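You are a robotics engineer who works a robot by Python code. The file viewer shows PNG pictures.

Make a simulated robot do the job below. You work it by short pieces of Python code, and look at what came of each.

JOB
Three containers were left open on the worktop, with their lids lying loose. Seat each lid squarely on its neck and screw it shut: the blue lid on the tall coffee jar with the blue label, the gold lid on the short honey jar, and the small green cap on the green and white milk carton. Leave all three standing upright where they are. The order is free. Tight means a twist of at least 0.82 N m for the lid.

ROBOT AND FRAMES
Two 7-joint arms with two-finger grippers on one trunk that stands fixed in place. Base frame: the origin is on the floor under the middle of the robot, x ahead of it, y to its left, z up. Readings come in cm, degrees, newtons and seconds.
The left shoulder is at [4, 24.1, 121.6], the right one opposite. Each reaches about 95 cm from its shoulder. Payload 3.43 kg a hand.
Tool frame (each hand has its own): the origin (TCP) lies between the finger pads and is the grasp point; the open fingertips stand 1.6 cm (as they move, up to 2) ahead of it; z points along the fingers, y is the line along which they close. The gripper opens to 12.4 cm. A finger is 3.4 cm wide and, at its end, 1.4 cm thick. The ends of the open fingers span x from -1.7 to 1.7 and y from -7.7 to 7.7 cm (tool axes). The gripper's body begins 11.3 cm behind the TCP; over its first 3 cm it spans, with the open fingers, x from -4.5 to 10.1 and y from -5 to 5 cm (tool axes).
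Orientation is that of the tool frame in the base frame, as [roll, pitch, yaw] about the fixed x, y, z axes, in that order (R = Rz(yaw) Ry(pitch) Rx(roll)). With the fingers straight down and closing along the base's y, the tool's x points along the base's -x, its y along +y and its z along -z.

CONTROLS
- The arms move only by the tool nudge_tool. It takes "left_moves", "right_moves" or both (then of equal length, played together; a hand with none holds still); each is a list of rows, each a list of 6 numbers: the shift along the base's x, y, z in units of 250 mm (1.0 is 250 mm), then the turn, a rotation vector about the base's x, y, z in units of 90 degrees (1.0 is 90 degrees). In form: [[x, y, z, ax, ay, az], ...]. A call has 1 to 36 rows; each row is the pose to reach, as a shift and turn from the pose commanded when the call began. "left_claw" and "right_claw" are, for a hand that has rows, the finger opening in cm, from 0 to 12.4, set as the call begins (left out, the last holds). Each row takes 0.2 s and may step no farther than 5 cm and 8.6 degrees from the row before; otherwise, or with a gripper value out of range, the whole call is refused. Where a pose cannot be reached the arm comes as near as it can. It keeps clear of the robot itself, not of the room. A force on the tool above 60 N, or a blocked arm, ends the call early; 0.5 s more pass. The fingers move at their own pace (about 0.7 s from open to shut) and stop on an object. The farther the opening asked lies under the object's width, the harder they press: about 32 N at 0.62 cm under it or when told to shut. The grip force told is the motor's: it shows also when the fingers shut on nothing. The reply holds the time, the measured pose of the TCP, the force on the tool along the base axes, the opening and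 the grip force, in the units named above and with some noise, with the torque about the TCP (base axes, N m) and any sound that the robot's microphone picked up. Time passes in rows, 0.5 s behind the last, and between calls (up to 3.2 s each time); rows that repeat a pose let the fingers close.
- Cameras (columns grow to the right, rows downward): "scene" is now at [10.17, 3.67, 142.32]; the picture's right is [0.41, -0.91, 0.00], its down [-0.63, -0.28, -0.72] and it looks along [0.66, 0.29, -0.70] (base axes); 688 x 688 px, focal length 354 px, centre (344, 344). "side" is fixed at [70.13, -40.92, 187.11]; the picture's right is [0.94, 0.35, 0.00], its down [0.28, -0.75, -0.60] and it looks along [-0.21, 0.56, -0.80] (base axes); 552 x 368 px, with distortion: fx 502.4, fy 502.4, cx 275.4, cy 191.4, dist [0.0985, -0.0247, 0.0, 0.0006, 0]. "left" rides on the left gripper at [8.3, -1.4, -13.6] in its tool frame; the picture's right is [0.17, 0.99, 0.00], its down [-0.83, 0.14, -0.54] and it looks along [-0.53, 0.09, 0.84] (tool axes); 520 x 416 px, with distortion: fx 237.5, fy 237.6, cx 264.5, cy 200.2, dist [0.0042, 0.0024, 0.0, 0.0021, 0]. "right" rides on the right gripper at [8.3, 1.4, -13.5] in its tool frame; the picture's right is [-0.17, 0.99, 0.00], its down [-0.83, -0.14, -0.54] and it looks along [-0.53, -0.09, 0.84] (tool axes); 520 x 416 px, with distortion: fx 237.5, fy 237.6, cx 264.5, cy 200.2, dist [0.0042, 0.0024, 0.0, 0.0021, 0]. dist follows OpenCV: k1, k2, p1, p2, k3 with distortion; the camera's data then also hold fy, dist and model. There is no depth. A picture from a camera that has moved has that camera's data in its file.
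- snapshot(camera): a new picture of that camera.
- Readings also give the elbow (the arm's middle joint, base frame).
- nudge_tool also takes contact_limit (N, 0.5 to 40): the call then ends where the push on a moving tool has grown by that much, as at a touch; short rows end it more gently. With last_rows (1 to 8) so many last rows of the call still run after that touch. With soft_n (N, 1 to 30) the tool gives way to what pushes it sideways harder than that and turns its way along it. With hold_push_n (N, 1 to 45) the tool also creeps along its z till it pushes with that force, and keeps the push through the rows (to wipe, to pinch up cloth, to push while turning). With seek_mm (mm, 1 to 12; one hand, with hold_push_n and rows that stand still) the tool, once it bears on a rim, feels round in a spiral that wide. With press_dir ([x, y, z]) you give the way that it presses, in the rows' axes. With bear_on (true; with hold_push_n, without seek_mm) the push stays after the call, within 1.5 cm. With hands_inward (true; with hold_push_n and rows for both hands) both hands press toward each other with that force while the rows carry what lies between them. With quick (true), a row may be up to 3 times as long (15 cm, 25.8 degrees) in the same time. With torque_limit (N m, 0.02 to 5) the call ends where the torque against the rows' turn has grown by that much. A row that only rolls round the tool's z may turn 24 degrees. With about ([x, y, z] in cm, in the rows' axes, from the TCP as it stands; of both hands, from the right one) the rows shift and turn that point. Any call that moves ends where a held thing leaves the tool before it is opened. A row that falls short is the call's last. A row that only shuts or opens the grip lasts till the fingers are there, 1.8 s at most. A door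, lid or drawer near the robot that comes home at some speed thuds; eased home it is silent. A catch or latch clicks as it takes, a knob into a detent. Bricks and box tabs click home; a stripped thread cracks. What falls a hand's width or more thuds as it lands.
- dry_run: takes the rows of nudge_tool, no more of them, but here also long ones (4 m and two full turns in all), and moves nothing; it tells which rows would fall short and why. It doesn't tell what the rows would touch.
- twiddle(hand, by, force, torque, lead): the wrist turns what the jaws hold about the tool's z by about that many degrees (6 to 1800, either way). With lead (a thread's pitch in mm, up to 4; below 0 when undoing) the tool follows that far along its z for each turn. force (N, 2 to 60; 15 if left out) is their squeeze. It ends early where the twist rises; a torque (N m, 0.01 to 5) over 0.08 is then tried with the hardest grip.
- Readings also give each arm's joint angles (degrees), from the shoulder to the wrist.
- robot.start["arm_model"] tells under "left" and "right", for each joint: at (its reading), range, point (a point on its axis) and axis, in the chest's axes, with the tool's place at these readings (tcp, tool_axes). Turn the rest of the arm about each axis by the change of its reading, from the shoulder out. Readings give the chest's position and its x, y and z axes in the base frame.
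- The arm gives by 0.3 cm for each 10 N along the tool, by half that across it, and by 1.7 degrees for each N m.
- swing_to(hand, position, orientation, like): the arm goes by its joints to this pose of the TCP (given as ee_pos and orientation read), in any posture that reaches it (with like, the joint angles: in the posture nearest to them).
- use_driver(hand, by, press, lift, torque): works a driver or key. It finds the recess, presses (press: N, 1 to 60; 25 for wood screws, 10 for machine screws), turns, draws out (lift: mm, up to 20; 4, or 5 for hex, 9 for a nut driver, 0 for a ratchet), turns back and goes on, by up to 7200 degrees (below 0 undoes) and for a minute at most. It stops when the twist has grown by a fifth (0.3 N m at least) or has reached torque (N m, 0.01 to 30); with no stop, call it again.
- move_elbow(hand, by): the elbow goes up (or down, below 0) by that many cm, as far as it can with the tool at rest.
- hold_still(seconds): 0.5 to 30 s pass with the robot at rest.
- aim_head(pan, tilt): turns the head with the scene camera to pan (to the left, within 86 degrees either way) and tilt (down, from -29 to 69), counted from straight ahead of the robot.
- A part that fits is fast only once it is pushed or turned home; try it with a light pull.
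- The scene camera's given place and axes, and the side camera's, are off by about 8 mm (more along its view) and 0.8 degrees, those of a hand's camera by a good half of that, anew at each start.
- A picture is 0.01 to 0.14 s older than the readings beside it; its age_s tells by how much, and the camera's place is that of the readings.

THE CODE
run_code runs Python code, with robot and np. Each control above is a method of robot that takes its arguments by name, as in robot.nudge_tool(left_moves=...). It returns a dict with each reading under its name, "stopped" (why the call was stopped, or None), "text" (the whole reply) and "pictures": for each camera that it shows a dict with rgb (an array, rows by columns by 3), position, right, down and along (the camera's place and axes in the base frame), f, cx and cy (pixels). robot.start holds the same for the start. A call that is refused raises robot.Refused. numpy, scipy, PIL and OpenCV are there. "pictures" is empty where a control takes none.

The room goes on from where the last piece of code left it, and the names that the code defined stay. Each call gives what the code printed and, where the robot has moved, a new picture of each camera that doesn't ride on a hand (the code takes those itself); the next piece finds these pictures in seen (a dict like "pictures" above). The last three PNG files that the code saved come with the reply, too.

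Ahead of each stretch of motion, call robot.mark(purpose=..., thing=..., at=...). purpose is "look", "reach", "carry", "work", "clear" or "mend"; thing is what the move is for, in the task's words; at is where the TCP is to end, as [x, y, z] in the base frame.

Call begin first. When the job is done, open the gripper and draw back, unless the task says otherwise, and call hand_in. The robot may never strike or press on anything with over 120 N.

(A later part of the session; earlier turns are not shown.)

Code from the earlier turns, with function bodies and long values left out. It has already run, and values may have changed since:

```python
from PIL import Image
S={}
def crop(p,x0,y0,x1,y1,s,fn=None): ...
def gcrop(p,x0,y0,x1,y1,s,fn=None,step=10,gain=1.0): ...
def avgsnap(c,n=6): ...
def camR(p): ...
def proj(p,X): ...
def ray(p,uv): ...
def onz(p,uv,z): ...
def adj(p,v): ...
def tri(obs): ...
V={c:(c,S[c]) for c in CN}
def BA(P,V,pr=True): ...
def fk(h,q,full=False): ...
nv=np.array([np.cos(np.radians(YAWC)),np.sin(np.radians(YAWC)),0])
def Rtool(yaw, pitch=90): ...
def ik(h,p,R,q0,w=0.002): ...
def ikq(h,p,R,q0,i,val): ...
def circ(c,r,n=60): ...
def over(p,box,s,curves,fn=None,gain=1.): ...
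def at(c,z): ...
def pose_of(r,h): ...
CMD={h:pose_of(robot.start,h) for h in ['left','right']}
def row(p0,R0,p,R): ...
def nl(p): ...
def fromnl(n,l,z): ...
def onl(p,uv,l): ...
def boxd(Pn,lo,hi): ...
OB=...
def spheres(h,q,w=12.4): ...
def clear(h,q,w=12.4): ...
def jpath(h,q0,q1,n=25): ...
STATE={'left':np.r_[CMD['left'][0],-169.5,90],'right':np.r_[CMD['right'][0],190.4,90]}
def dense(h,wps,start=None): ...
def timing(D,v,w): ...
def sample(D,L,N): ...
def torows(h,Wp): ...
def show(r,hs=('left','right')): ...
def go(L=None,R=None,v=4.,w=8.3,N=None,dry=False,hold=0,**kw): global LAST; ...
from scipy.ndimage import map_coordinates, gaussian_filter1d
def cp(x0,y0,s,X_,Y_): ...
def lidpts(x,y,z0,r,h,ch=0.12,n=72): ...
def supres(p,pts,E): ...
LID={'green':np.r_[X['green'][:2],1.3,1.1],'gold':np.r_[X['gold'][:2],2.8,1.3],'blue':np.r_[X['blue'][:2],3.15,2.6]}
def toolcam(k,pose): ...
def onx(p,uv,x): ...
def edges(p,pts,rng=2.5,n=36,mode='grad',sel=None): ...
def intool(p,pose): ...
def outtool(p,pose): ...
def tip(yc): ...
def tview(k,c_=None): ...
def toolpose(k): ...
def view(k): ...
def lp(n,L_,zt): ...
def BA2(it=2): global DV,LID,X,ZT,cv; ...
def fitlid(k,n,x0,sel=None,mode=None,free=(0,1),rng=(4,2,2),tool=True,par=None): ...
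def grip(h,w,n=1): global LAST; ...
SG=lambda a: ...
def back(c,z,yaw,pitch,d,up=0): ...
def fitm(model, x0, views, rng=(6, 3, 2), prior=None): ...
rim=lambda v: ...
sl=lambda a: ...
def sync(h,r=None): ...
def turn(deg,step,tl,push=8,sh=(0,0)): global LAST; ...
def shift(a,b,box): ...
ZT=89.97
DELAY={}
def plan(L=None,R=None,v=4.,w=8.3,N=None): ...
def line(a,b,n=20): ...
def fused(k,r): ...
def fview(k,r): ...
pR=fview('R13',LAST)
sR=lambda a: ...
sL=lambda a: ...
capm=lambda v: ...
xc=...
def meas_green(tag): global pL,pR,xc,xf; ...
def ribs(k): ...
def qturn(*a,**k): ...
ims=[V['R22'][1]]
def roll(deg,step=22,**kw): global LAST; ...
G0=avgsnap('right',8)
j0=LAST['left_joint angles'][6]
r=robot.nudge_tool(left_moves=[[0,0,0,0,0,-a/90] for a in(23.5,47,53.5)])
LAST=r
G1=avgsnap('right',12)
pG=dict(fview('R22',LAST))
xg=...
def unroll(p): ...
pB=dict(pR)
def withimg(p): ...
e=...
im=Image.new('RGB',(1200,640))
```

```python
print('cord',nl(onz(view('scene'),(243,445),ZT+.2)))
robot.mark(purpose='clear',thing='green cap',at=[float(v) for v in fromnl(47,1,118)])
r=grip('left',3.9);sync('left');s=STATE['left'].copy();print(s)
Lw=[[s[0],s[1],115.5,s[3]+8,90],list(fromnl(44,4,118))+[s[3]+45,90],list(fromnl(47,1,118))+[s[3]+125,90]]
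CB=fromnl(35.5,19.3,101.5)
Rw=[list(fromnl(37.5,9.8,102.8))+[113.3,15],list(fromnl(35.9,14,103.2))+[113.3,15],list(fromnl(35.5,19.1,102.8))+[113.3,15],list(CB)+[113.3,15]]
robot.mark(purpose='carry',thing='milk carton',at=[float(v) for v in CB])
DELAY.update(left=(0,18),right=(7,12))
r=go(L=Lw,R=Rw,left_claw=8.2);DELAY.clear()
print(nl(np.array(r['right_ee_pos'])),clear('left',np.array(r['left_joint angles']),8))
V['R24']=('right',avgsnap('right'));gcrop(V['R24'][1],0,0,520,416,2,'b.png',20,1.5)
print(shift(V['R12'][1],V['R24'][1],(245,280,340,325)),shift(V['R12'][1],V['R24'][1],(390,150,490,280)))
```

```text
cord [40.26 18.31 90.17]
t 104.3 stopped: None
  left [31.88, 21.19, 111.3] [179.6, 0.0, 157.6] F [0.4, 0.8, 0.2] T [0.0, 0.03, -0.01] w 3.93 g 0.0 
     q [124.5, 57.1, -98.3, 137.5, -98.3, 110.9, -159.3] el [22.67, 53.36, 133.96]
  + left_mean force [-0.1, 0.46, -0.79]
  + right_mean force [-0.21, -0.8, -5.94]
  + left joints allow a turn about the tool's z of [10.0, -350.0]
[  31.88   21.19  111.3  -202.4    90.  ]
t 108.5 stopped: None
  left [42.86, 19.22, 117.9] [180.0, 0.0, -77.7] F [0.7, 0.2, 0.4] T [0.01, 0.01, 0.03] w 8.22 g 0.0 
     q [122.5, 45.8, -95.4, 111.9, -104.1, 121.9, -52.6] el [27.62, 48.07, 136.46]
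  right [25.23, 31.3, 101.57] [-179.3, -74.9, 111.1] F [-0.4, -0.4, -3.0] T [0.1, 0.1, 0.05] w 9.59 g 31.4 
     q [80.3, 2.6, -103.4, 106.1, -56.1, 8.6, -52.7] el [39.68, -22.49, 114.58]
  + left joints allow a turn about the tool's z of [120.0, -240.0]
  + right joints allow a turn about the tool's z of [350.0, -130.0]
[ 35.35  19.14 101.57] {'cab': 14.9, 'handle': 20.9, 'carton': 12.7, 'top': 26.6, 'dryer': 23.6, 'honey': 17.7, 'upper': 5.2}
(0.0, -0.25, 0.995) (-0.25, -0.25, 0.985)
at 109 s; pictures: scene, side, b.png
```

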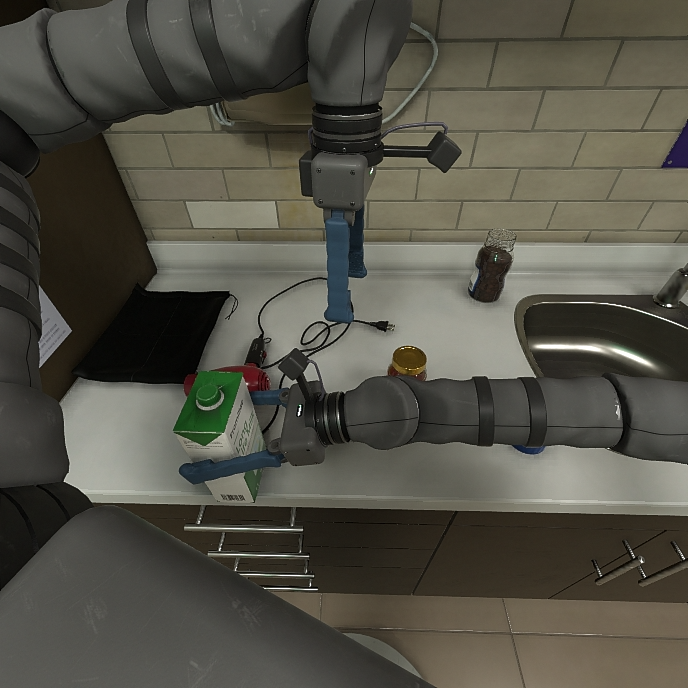

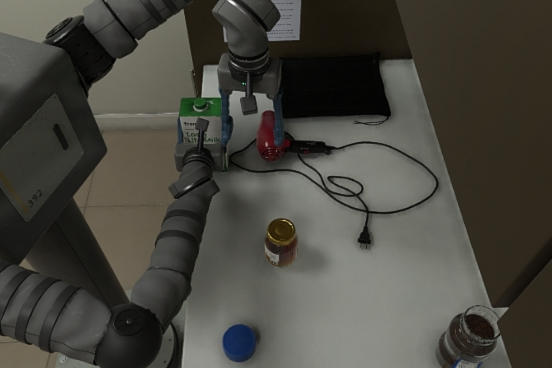

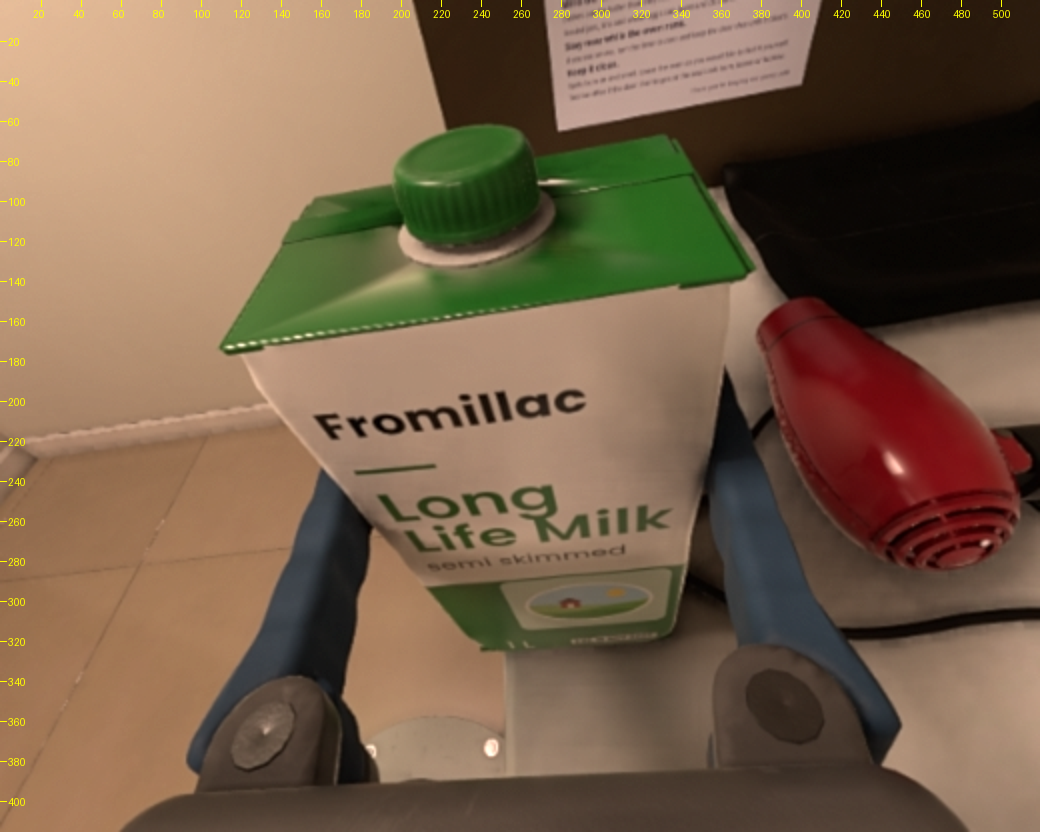

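```python
CJ=np.array([89.7,2.24,0]);BL=LID['blue'][:2]
Rw=[list(fromnl(35.5,6,102.3))+[113.3,15],list(fromnl(37,-18,105))+[100,15],[60,-27,106,35,15]]
Lw=[[48,5,116,-35,90],[BL[0],BL[1]+1,107,5,90],[BL[0],BL[1],100,20,90]]
DELAY.update(left=(10,16),right=(0,21))
go(L=Lw,R=Rw,dry=True);pl=plan(Lw,Rw);DELAY.clear()
ql=np.array(LAST['left_joint angles']);qr=np.array(LAST['right_joint angles']);ds=[]
for a,b in zip(pl['left'],pl['right']):
    ql,_=ik('left',a[:3],Rtool(*a[3:]),ql);qr,_=ik('right',b[:3],Rtool(*b[3:]),qr)
    A,ra=spheres('left',ql,8);B,rb=spheres('right',qr);ds.append((np.linalg.norm(A[:,None]-B[None],axis=2)-ra[:,None]-rb[None]).min())
print(np.round(ds,1))
for z,p_ in[(100.3,13),(97,15),(93.5,17)]:
    for dx in(0,.7):
        W=dense('right',Rw+[back(CJ,z,17,p_,12,2),back(CJ,z,17,p_,-dx)])[19::20]
        print(z,dx,robot.dry_run(right_moves=torows('right',W))['text'])
        q=np.array(LAST['right_joint angles'])
        for b in W: q,e=ik('right',b[:3],Rtool(*b[3:]),q)
        print(q.round(),round(e,2),fk('right',q,True)[2][3])
```

```text
26 rows every row is in reach
  left [  93.    1.  -90.   79. -123.  111.   62.] 0.0 [ 40.61  21.58 123.78] {'cab': 15.0, 'handle': 21.0, 'carton': 6.7, 'top': 8.7, 'dryer': 22.5, 'honey': 9.1, 'upper': 5.1}
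  right [ 106.   77. -124.  119.  -29.   -8.  -61.] 0.0 [ 14.97 -59.19 122.95] {'cab': 34.9, 'handle': 37.3, 'carton': 0.5, 'top': 10.3, 'dryer': 4.8, 'honey': 5.5, 'upper': 33.6}
[ 4.7  3.7  3.5  4.8  7.2 10.2 12.3 13.7 16.  18.9 21.5 22.2 21.7 20.9 20.  19.  17.8 16.4 14.6 12.4  9.7  6.9  5.3  4.6  4.4  4.2]
100.3 0 every row is in reach
[  60.  -23.   27.   32. -164.   17.  -60.] 2.24 [ 35.16 -11.1  107.1 ]
100.3 0.7 every row is in reach
[  84.   -1. -115.   37.    5.  -22.  -61.] 0.0 [ 40.19 -20.69 116.21]
97 0 every row is in reach
[  81.   -1. -116.   36.    4.  -22.  -61.] 0.0 [ 39.93 -20.47 114.78]
97 0.7 every row is in reach
[  81.   -4. -117.   30.    4.  -18.  -61.] 0.0 [ 39.63 -18.88 114.27]
93.5 0 every row is in reach
[  78.   -5. -117.   27.    2.  -16.  -61.] 0.0 [ 39.09 -18.08 112.49]
93.5 0.7 every row is in reach
[  75.  -10. -119.   15.    0.   -9.  -61.] 0.01 [ 38.02 -14.91 111.16]
at 109 s; pictures: scene, side
```

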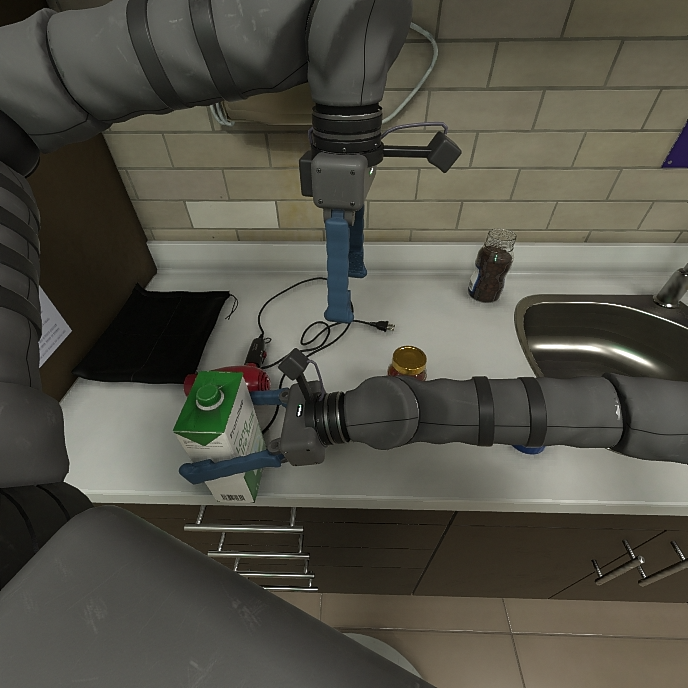

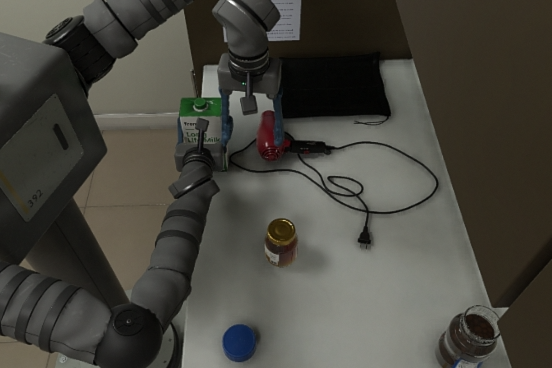

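```python
robot.mark(purpose='clear',thing='milk carton',at=[60,-28.5,106])
r=grip('right',12.4)
robot.mark(purpose='reach',thing='blue lid',at=[float(BL[0]),float(BL[1]),92.3])
Rw=[list(fromnl(35.5,6,102.2))+[113.3,15],list(fromnl(37,-18,105))+[100,15],[60,-28.5,106,42,15]]
DELAY.update(left=(10,16),right=(0,21))
r=go(L=Lw,R=Rw);DELAY.clear()
print(clear('left',np.array(r['left_joint angles']),8))
q,e=ik('left',np.r_[BL,92.3],Rtool(30),np.array(r['left_joint angles']));print(q,fk('left',q,True)[2][3],clear('left',q,8))
V['L25']=('left',avgsnap('left'));V['R25']=('right',avgsnap('right'))
t,Rm=fused('L25',r);x0=Rm.T@(at(BL,ZT)-t)
x,e,pts=fitlid('L25','blue',x0,par=(3.16,2.55),sel=lambda a:a<190 or a>350);print(x0,x,e,Rm@x+t,t)
over(tview('L25'),(170,80,360,250),5,[pts],'a.png',1.5)
F25=fview('R25',r)
over(F25,(0,0,520,416),2,[circ(at(CJ,ZT+.3),3.9),circ(at(CJ,100.5),3.9),circ(at(CJ,106.1),3)],'b.png',1.5)
```

```text
t 110.1 stopped: None
  right [25.24, 31.31, 101.6] [-179.4, -74.9, 111.2] F [-0.5, -0.2, 0.6] T [-0.01, 0.05, 0.0] w 12.42 g 0.0 
     q [80.3, 2.5, -103.3, 106.1, -56.1, 8.7, -52.7] el [39.68, -22.49, 114.58]
  + left_mean force [-0.1, -0.03, 0.18]
  + right_mean force [0.21, -0.04, -1.7]
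  + right joints allow a turn about the tool's z of [350.0, -130.0]
t 115.8 stopped: None
  left [50.84, -10.18, 99.92] [-179.8, 0.4, 19.9] F [-0.6, 0.7, -0.7] T [0.0, -0.01, -0.01] w 8.22 g 0.1 
     q [93.8, 0.9, -90.4, 78.2, -121.6, 110.3, 61.6] el [40.74, 21.65, 123.84]
  right [60.19, -28.57, 106.06] [-178.4, -74.8, 39.1] F [-0.4, 0.7, 0.5] T [0.0, 0.01, -0.01] w 12.42 g 0.0 
     q [72.1, 79.5, -84.9, 112.7, -46.5, 9.8, -57.4] el [13.3, -59.4, 118.71]
  + left joints allow a turn about the tool's z of [240.0, -130.0]
  + right joints allow a turn about the tool's z of [330.0, -130.0]
{'cab': 31.7, 'handle': 32.5, 'carton': 6.8, 'top': 8.7, 'dryer': 22.7, 'honey': 11.0, 'upper': 18.7}
[  85.58    0.8   -91.94   78.19 -127.25  105.49   74.22] [ 40.55  21.51 118.67] {'cab': 31.7, 'handle': 32.5, 'carton': 4.2, 'top': 1.0, 'dryer': 18.5, 'honey': 11.5, 'upper': 23.6}
[-0.03  0.07  9.98] [-0.03  0.05  9.98] 0.11 [ 50.74 -10.23  89.97] [ 50.82 -10.18  99.95]
at 116 s; pictures: scene, side, a.png, b.png
```

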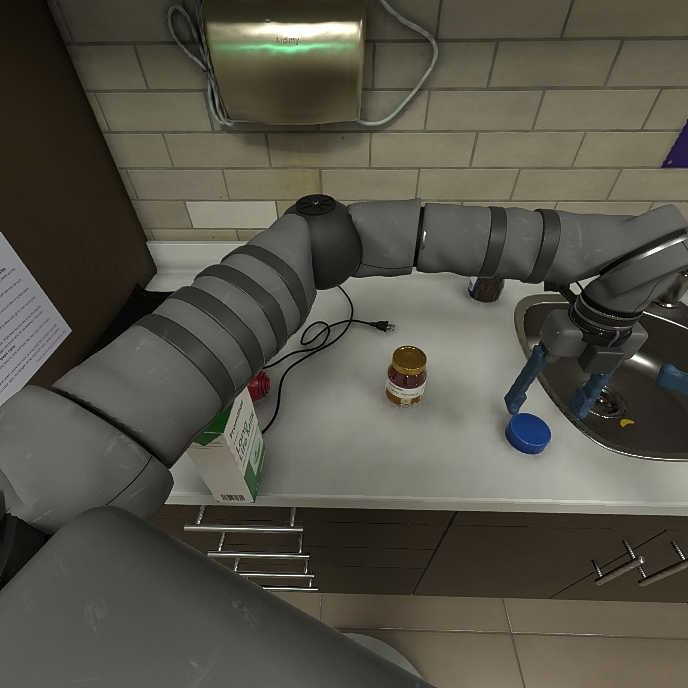

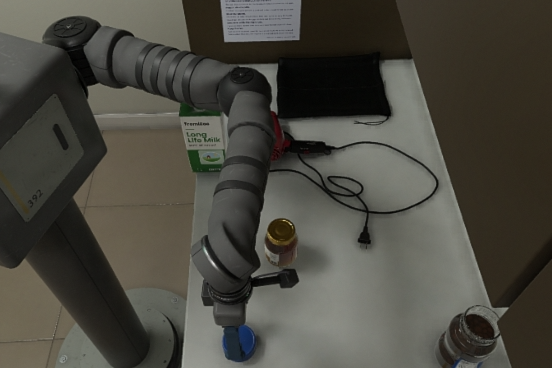

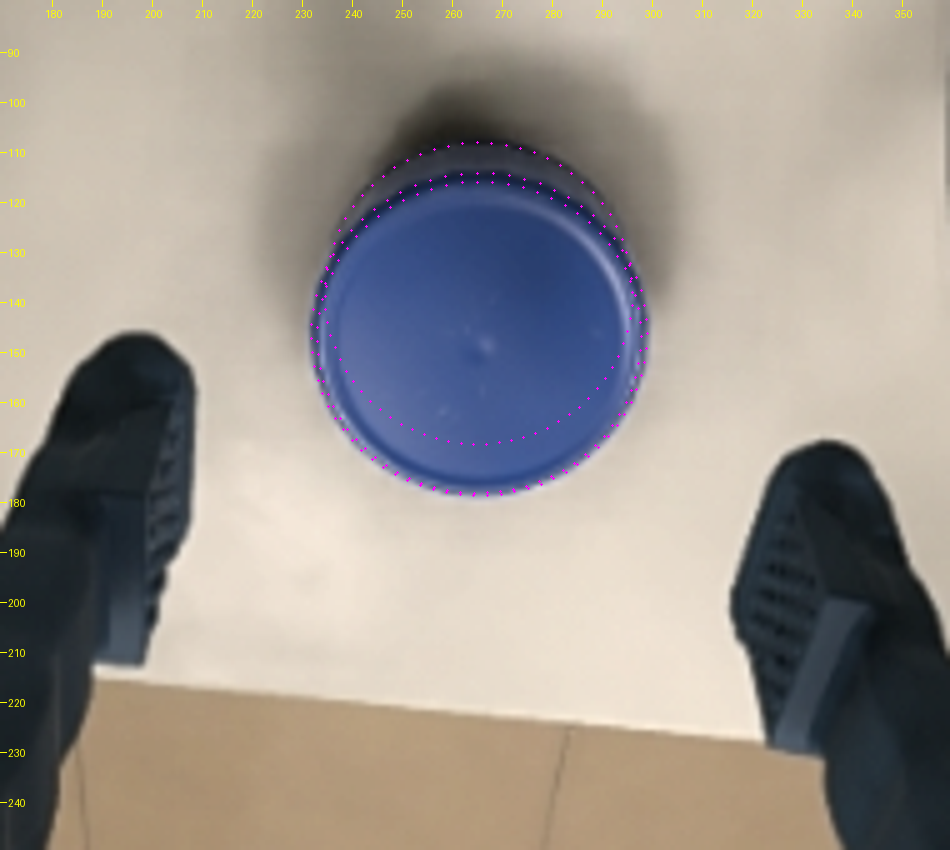

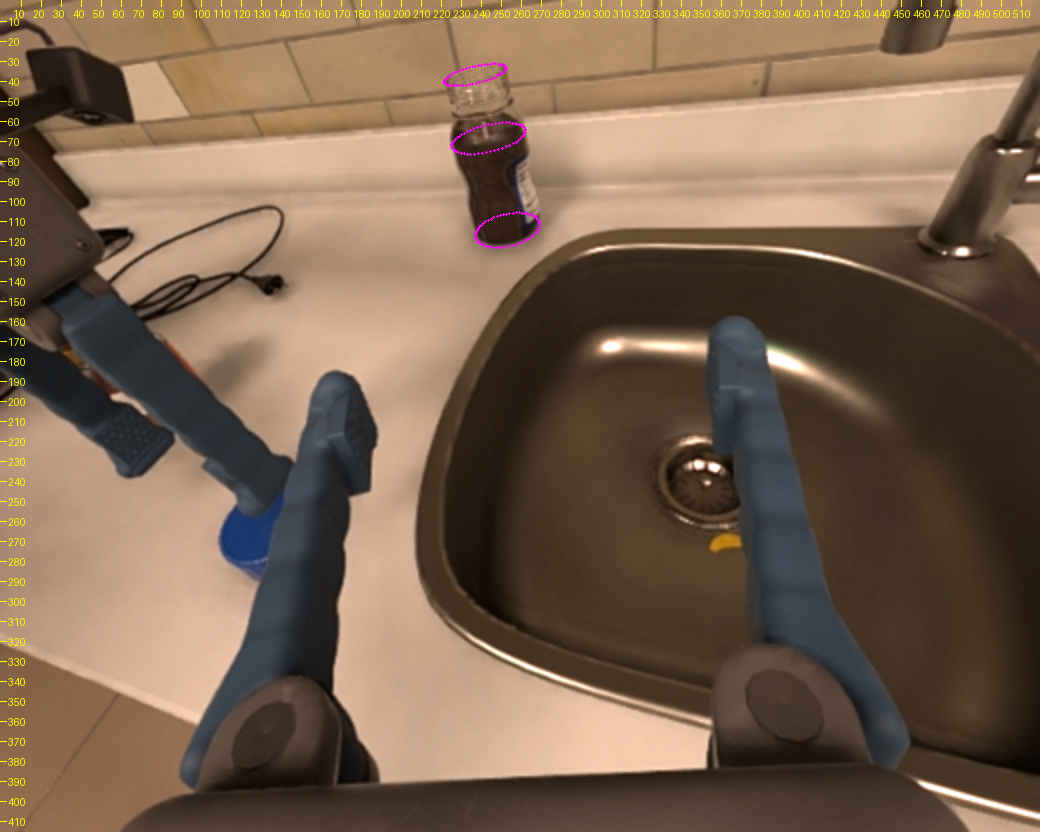

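```python
r=go(L=[[BL[0]-.07,BL[1]-.04,92.25,34,90]],N=7)
print(clear('left',np.array(r['left_joint angles']),8))
r=grip('left',5.2)
V['L26']=('left',avgsnap('left'));t,Rm=fused('L26',r);ZB=t[2]-ZT
xb,e,pts=fitlid('L26','blue',[0,0,ZB],par=(3.16,2.55),sel=SG);print(xb,e)
over(tview('L26'),(170,100,360,260),5,[pts],'a.png',1.5)
over(F25,(205,20,290,135),9,[circ(at(CJ,z),r_)for z,r_ in[(90.3,3.9),(96.5,3.5),(100.8,3.9),(106.1,3)]],'b.png',1.6)
def onn(p,uv,n):
    d=ray(p,uv);return p['position']+d*(n-p['position']@nv)/(d@nv)
for n_ in(57,60,63,66): print(nl(onn(view('side'),(492,307),n_)),nl(onn(view('side'),(497,322),n_)))
print('tap outlet',onl(F25,(455,24),-77),onl(F25,(455,24),-65))
```

```text
t 117.7 stopped: None
  left [50.69, -10.27, 92.22] [-180.0, 0.1, 33.8] F [0.0, -0.7, -0.1] T [0.03, -0.01, 0.03] w 8.22 g 0.0 
     q [85.4, 0.9, -92.0, 78.5, -127.2, 105.4, 78.3] el [40.51, 21.55, 118.34]
  right [60.19, -28.57, 106.06] [-178.4, -74.8, 39.1] F [-0.1, -0.2, -0.4] T [0.02, 0.0, 0.01] w 12.42 g 0.1 
     q [72.1, 79.5, -84.9, 112.7, -46.5, 9.8, -57.4] el [13.3, -59.4, 118.71]
  + left joints allow a turn about the tool's z of [250.0, -110.0]
{'cab': 31.7, 'handle': 32.5, 'carton': 4.2, 'top': 0.8, 'dryer': 18.3, 'honey': 11.7, 'upper': 23.7}
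t 118.5 stopped: None
  left [50.68, -10.29, 92.19] [-180.0, 0.1, 33.8] F [-0.6, -0.8, 0.2] T [0.0, 0.01, 0.01] w 6.43 g 32.0 
     q [85.4, 0.9, -92.0, 78.5, -127.2, 105.4, 78.3] el [40.51, 21.55, 118.34]
  + left_mean force [0.06, 0.11, -0.02]
  + right_mean force [-0.3, 0.43, 0.09]
  + left joints allow a turn about the tool's z of [250.0, -110.0]
[0.15 0.02 2.18] 0.1
[ 57.   -56.53 168.5 ] [ 57.   -57.09 168.5 ]
[ 60.   -53.77 162.  ] [ 60.   -54.54 162.  ]
[ 63.   -51.02 155.5 ] [ 63.  -52.  155.5]
[ 66.   -48.27 149.01] [ 66.   -49.45 149.  ]
tap outlet [139.02 -25.31  94.8 ] [ 93.31 -31.43 107.13]
at 119 s; pictures: scene, side, a.png, b.png
```

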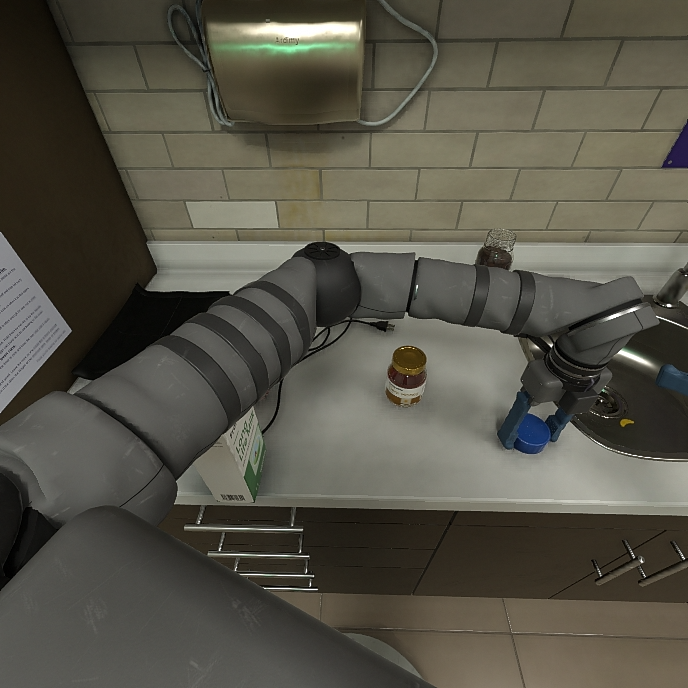

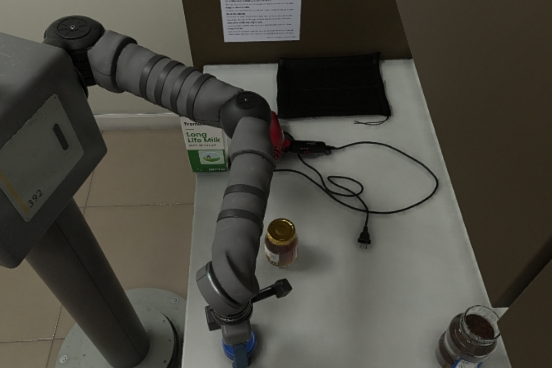

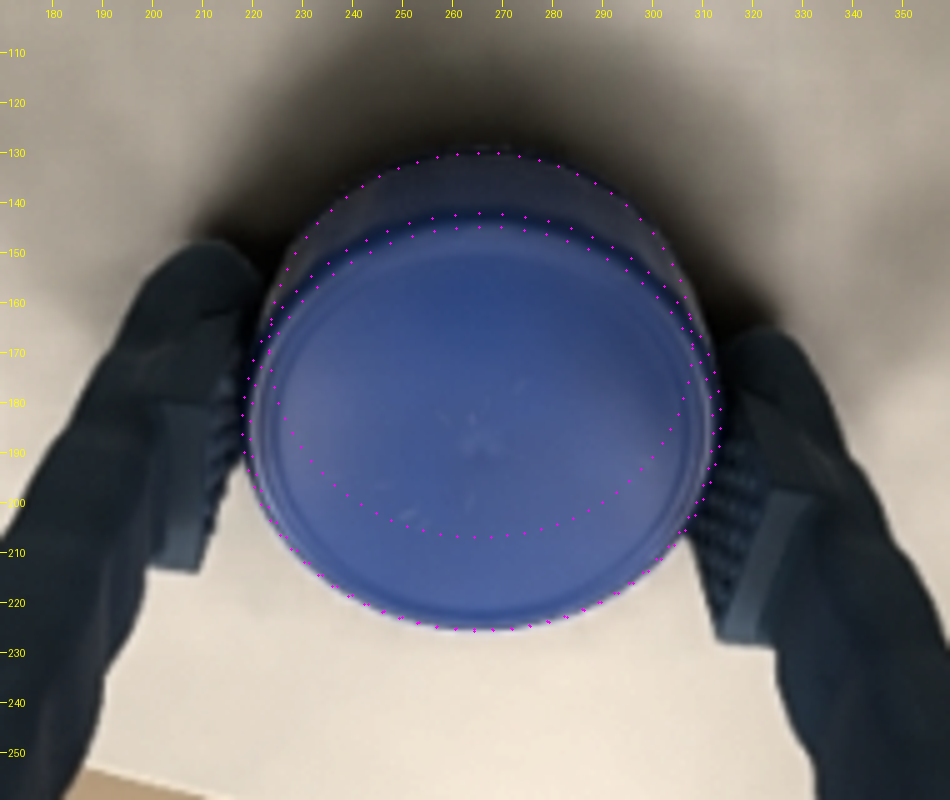

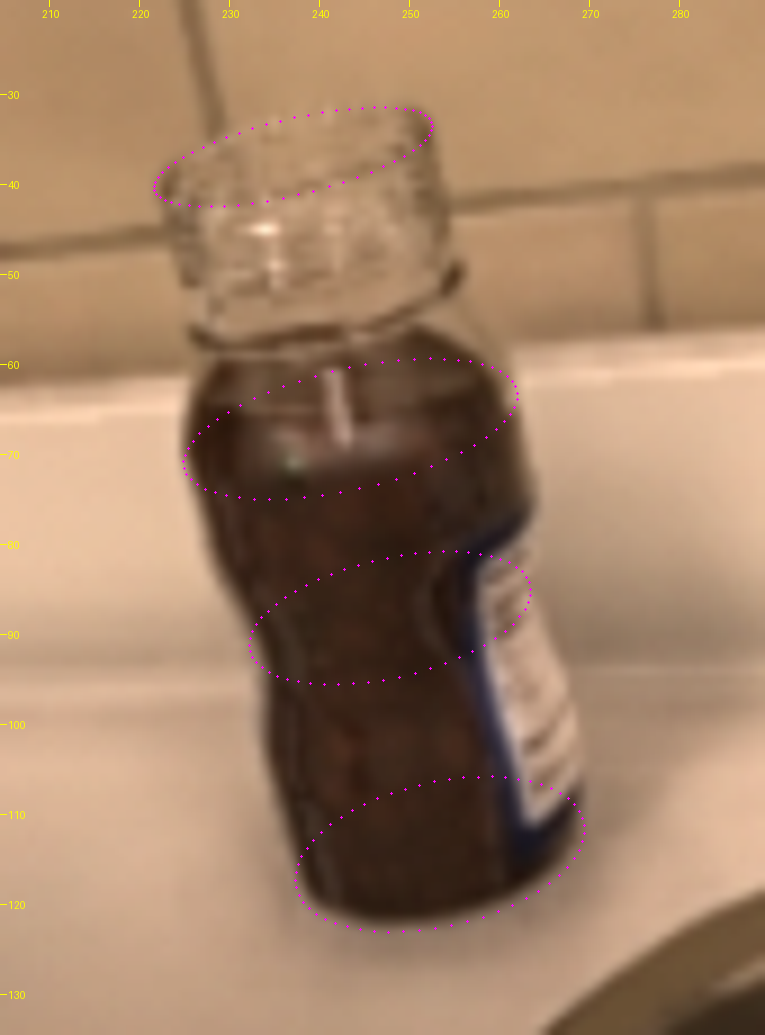

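```python
OB['upper']=([60,-200,150],[100,55,230]);OB['tap']=([60,-80,100],[90,-58,125])
sync('right');CMD['right']=fused('R25',LAST);print(STATE['right'])
Lw=[[BL[0],BL[1]+.3,98,42,90],[52,-2,110,68,90],[54,8,115,100,90]]
Rw=[[72,-12,103.5,26,14],back(CJ,99.7,17,13,8,.5)]
def between(pl,wl=8):
    ql=np.array(LAST['left_joint angles']);qr=np.array(LAST['right_joint angles']);ds=[]
    for a,b in zip(pl['left'],pl['right']):
        ql,_=ik('left',a[:3],Rtool(*a[3:]),ql);qr,_=ik('right',b[:3],Rtool(*b[3:]),qr,w=.02)
        A,ra=spheres('left',ql,wl);B,rb=spheres('right',qr);ds.append((np.linalg.norm(A[:,None]-B[None],axis=2)-ra[:,None]-rb[None]).min())
    print(np.round(ds,1))
DELAY.update(left=(0,12),right=(4,13))
go(L=Lw,R=Rw,dry=True);between(plan(Lw,Rw))
```

```text
[ 60.19 -28.57 106.06  40.74  15.19]
17 rows every row is in reach
  left [ 104.   23.  -82.   86. -126.  132.  117.] 0.0 [ 37.68  35.77 130.61] {'cab': 29.0, 'handle': 31.1, 'carton': 4.6, 'top': 2.2, 'dryer': 19.0, 'honey': 10.2, 'upper': 7.2, 'tap': 25.4}
  right [  91.   13. -120.   73.    9.  -46.  -49.] 0.0 [ 40.27 -30.02 120.92] {'cab': 77.0, 'handle': 80.7, 'carton': 39.7, 'top': 8.9, 'dryer': 38.2, 'honey': 12.2, 'upper': 33.3, 'tap': 7.5}
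[ 6.8  6.4  7.1  8.8 10.2 11.5 12.4 13.5 15.  16.4 16.6 15.9 14.6 14.1 13.4 12.  11.2]
at 119 s; pictures: scene, side
```

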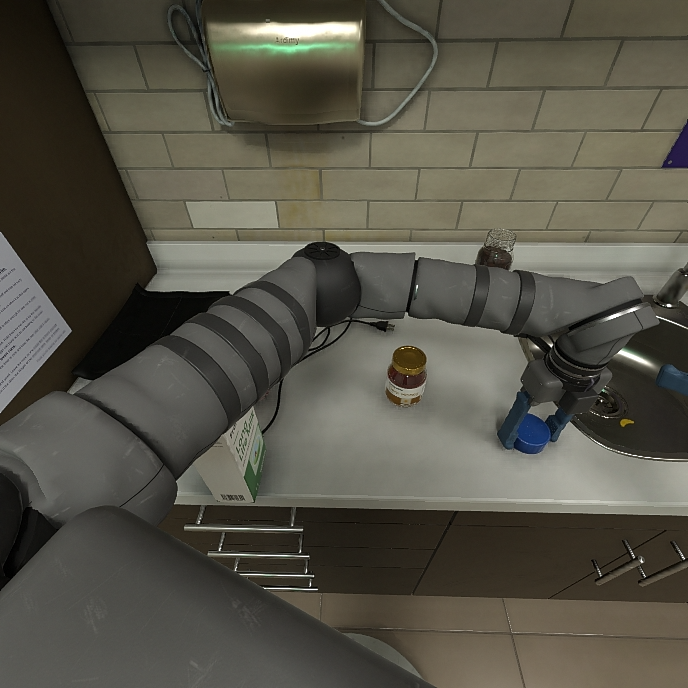

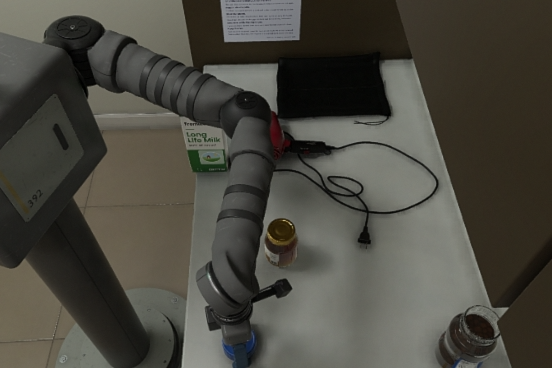

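```python
robot.mark(purpose='reach',thing='coffee jar',at=[89.7,2.2,99.7])
r=go(L=Lw,R=Rw,right_claw=11.5);DELAY.clear()
V['R27']=('right',avgsnap('right'));F27=fview('R27',r)
jarm=lambda v:np.r_[circ((v[0],v[1],90.5),3.85),circ((v[0],v[1],ZT),3.4),circ((v[0],v[1],100.8),3.9),circ((v[0],v[1],106.1),2.95)]
over(F27,(150,20,390,280),4,[jarm(CJ)],'b.png',1.6)
```

```text
t 122.4 stopped: None
  left [53.82, 8.05, 115.0] [-180.0, 0.0, 99.8] F [-0.3, 0.0, 0.2] T [0.0, 0.0, 0.01] w 6.43 g 32.1 
     q [104.3, 23.3, -82.0, 85.8, -125.5, 131.6, 116.6] el [37.69, 35.76, 130.46]
  right [82.01, -0.27, 100.27] [178.8, -77.1, 18.1] F [-0.4, -0.6, 0.6] T [-0.03, -0.01, -0.01] w 11.5 g 0.0 
     q [93.0, 12.6, -123.4, 73.0, 9.0, -46.2, -46.4] el [40.39, -29.79, 121.65]
  + left joints allow a turn about the tool's z of [290.0, -80.0]
  + right joints allow a turn about the tool's z of [270.0, -150.0]
at 122 s; pictures: scene, side, b.png
```

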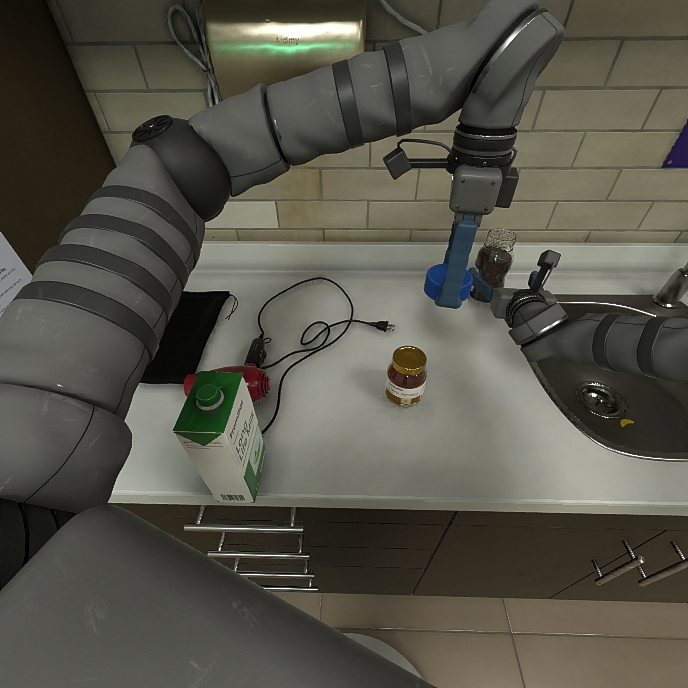

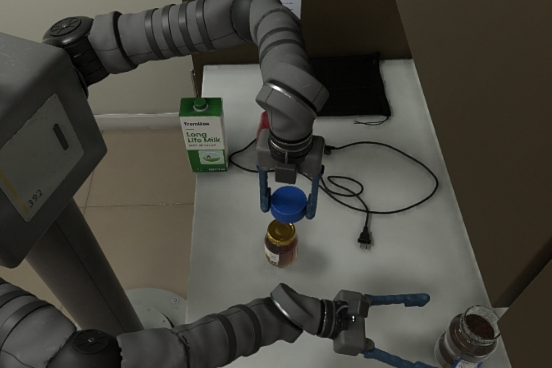

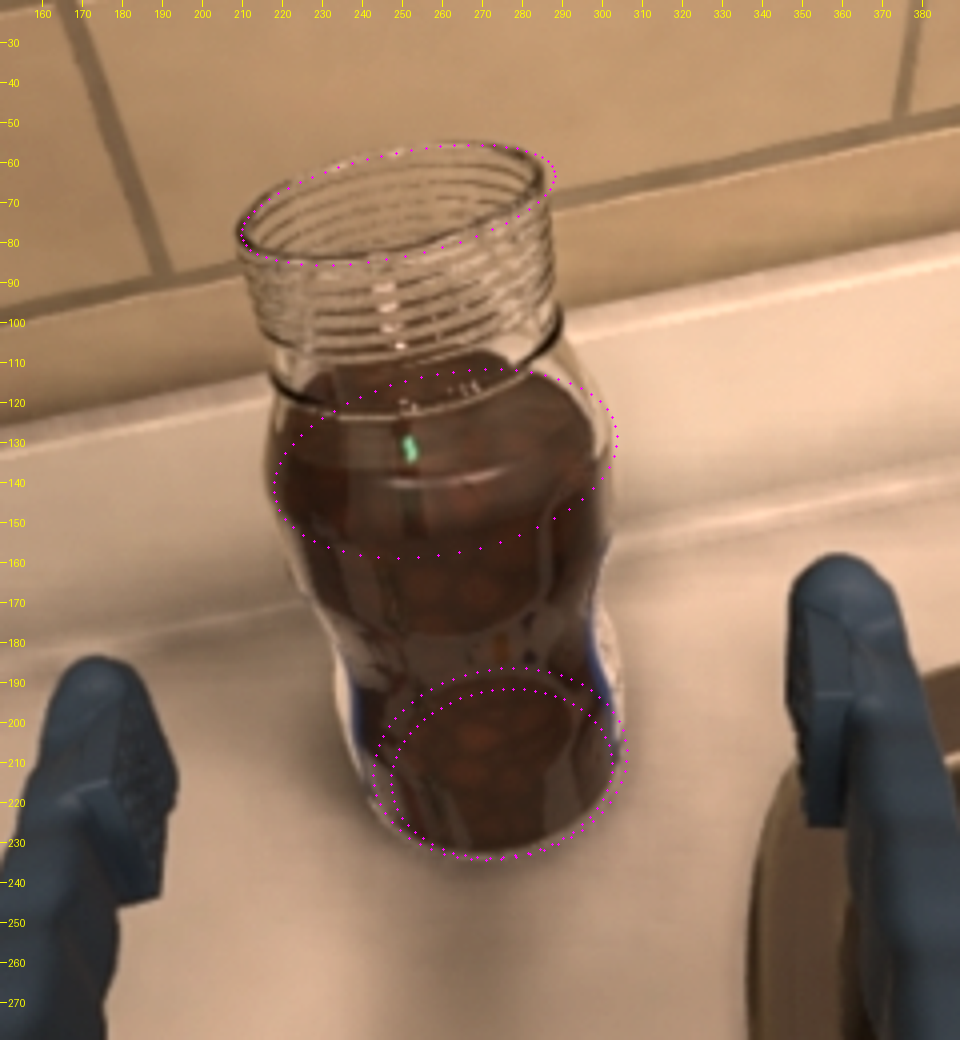

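```python
JG=[89.85,2.55,99.7,17,13]
r=go(R=[JG],N=7)
if np.linalg.norm(r['right_contact_force'])<3 and np.linalg.norm(np.array(r['right_ee_pos'])-JG[:3])<.5: r=grip('right',6.4,2)
RJ0=r
V['R28']=('right',avgsnap('right'));F28=fview('R28',r)
over(F28,(130,20,400,340),3,[jarm([89.66,2.39])],'b.png',1.6)
```

```text
t 124.4 stopped: None
  left [53.81, 8.06, 115.0] [-179.9, 0.0, 99.8] F [0.4, -0.5, -1.2] T [0.0, 0.02, -0.01] w 6.43 g 32.0 
     q [104.3, 23.3, -82.0, 85.8, -125.5, 131.6, 116.6] el [37.69, 35.76, 130.46]
  right [89.78, 2.33, 99.83] [178.8, -77.1, 18.1] F [0.1, -0.2, 0.1] T [0.0, 0.01, -0.01] w 11.5 g 0.0 
     q [86.5, -1.3, -124.7, 39.5, 4.6, -24.8, -50.2] el [40.55, -20.73, 117.48]
  + right joints allow a turn about the tool's z of [270.0, -140.0]
t 125.6 stopped: None
  right [89.77, 2.38, 99.84] [178.4, -77.0, 18.1] F [0.6, 0.7, 0.3] T [0.03, -0.01, 0.0] w 7.9 g 31.7 
     q [86.5, -1.5, -124.8, 39.5, 5.3, -25.3, -50.5] el [40.32, -20.72, 117.51]
  + left_mean force [0.01, 0.15, 0.03]
  + right_mean force [-0.4, 0.52, 0.18]
  + right joints allow a turn about the tool's z of [270.0, -140.0]
at 126 s; pictures: scene, side, b.png
```

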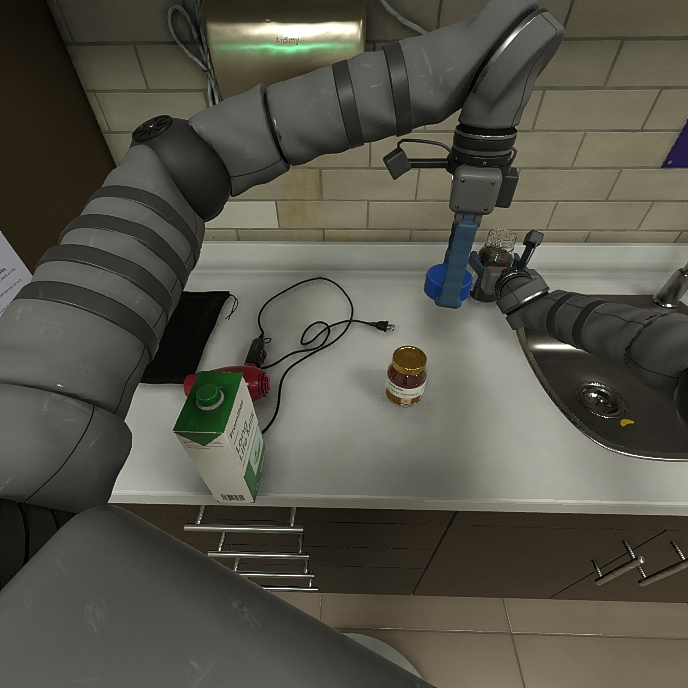

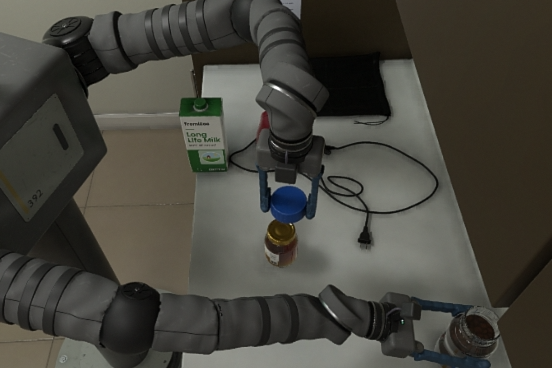

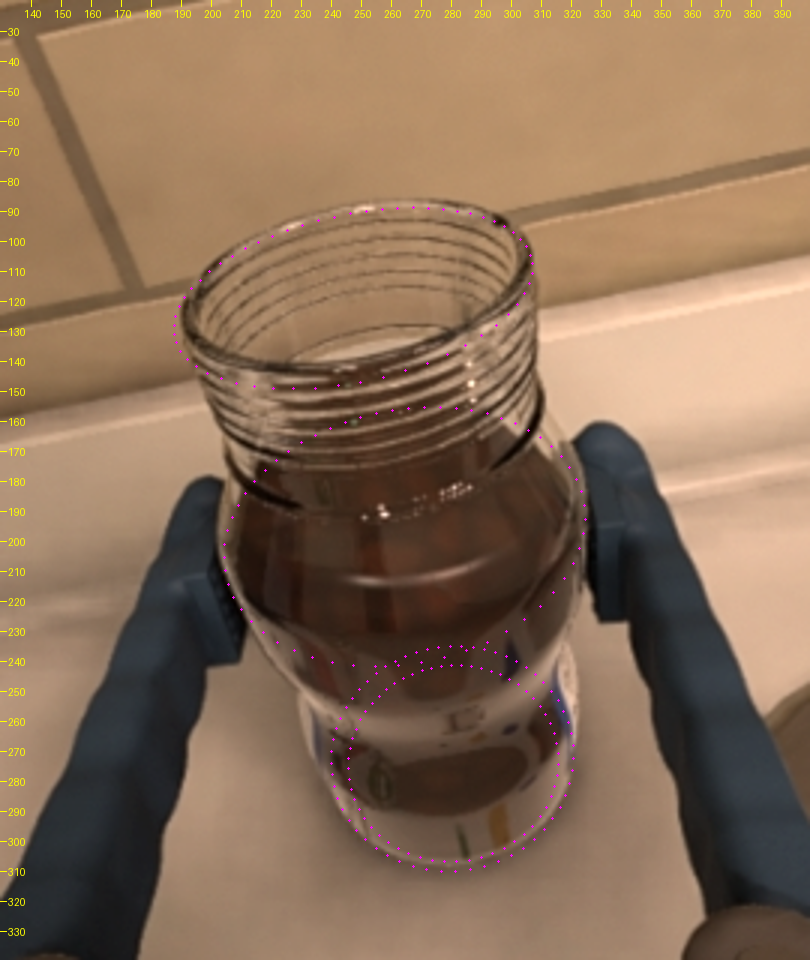

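```python
JW=[61,-3,99.55,20,13]
Rw=[[89.2,2.4,101.5,17,13],[76,0,102.5,18,13],[62,-2.8,101.3,20,13],JW]
Lw=[[60.9,-3.1,111.3,130,90]]
DELAY.update(left=(10,8),right=(0,17))
go(L=Lw,R=Rw,dry=True);between(plan(Lw,Rw))
txt=robot.dry_run(**{h+'_moves':torows(h,W) for h,W in plan(Lw,Rw).items()})['text']
if 'every row' in txt:
    robot.mark(purpose='carry',thing='coffee jar',at=JW[:3])
    r=go(L=Lw,R=Rw);DELAY.clear()
    V['R29']=('right',avgsnap('right'));V['L29']=('left',avgsnap('left'))
    print(shift(V['R28'][1],V['R29'][1],(205,150,310,200)),shift(V['R28'][1],V['R29'][1],(240,250,315,310)))
    pR=fview('R29',r);pL=fview('L29',r);tR,RR=fused('R29',r)
    over(pR,(130,0,400,260),4,[jarm(tR)],'b.png',1.6);over(pL,(170,70,360,250),5,[jarm(tR)],'a.png',1.6)
```

```text
18 rows every row is in reach
  left [ 100.    1.  -81.   56. -133.  129.  139.] 0.0 [ 40.09  21.93 128.27] {'cab': 29.0, 'handle': 31.1, 'carton': 8.9, 'top': 20.0, 'dryer': 25.5, 'honey': 13.4, 'upper': 7.2, 'tap': 27.1}
  right [  93.   30. -123.  120.   12.  -82.  -41.] 0.0 [ 37.04 -40.24 121.46] {'cab': 72.0, 'handle': 76.1, 'carton': 32.2, 'top': 8.2, 'dryer': 33.1, 'honey': 4.8, 'upper': 33.3, 'tap': 17.1}
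[10.7 10.2  9.5  9.2  9.2  9.5  9.7  9.1  8.7  8.6  8.4  7.3  4.2  1.9  1.2  1.6  2.2  2.5]
t 129.7 stopped: None
  left [60.97, -3.08, 111.29] [180.0, 0.2, 129.9] F [-0.5, 0.5, 0.3] T [-0.01, -0.02, 0.0] w 6.43 g 31.7 
     q [99.9, 1.8, -81.6, 56.8, -132.6, 128.5, 140.0] el [40.27, 22.31, 128.44]
  right [60.9, -3.17, 99.71] [177.5, -77.4, 22.0] F [1.2, 0.8, 2.9] T [0.02, -0.08, 0.02] w 7.9 g 31.9 
     q [90.3, 31.3, -119.9, 120.5, 12.4, -82.5, -44.1] el [36.72, -40.69, 120.02]
  + left joints allow a turn about the tool's z of [320.0, -40.0]
  + right joints allow a turn about the tool's z of [310.0, -160.0]
(0.0, 0.0, 0.905) (0.25, 0.0, 0.91)
at 130 s; pictures: scene, side, b.png, a.png
```

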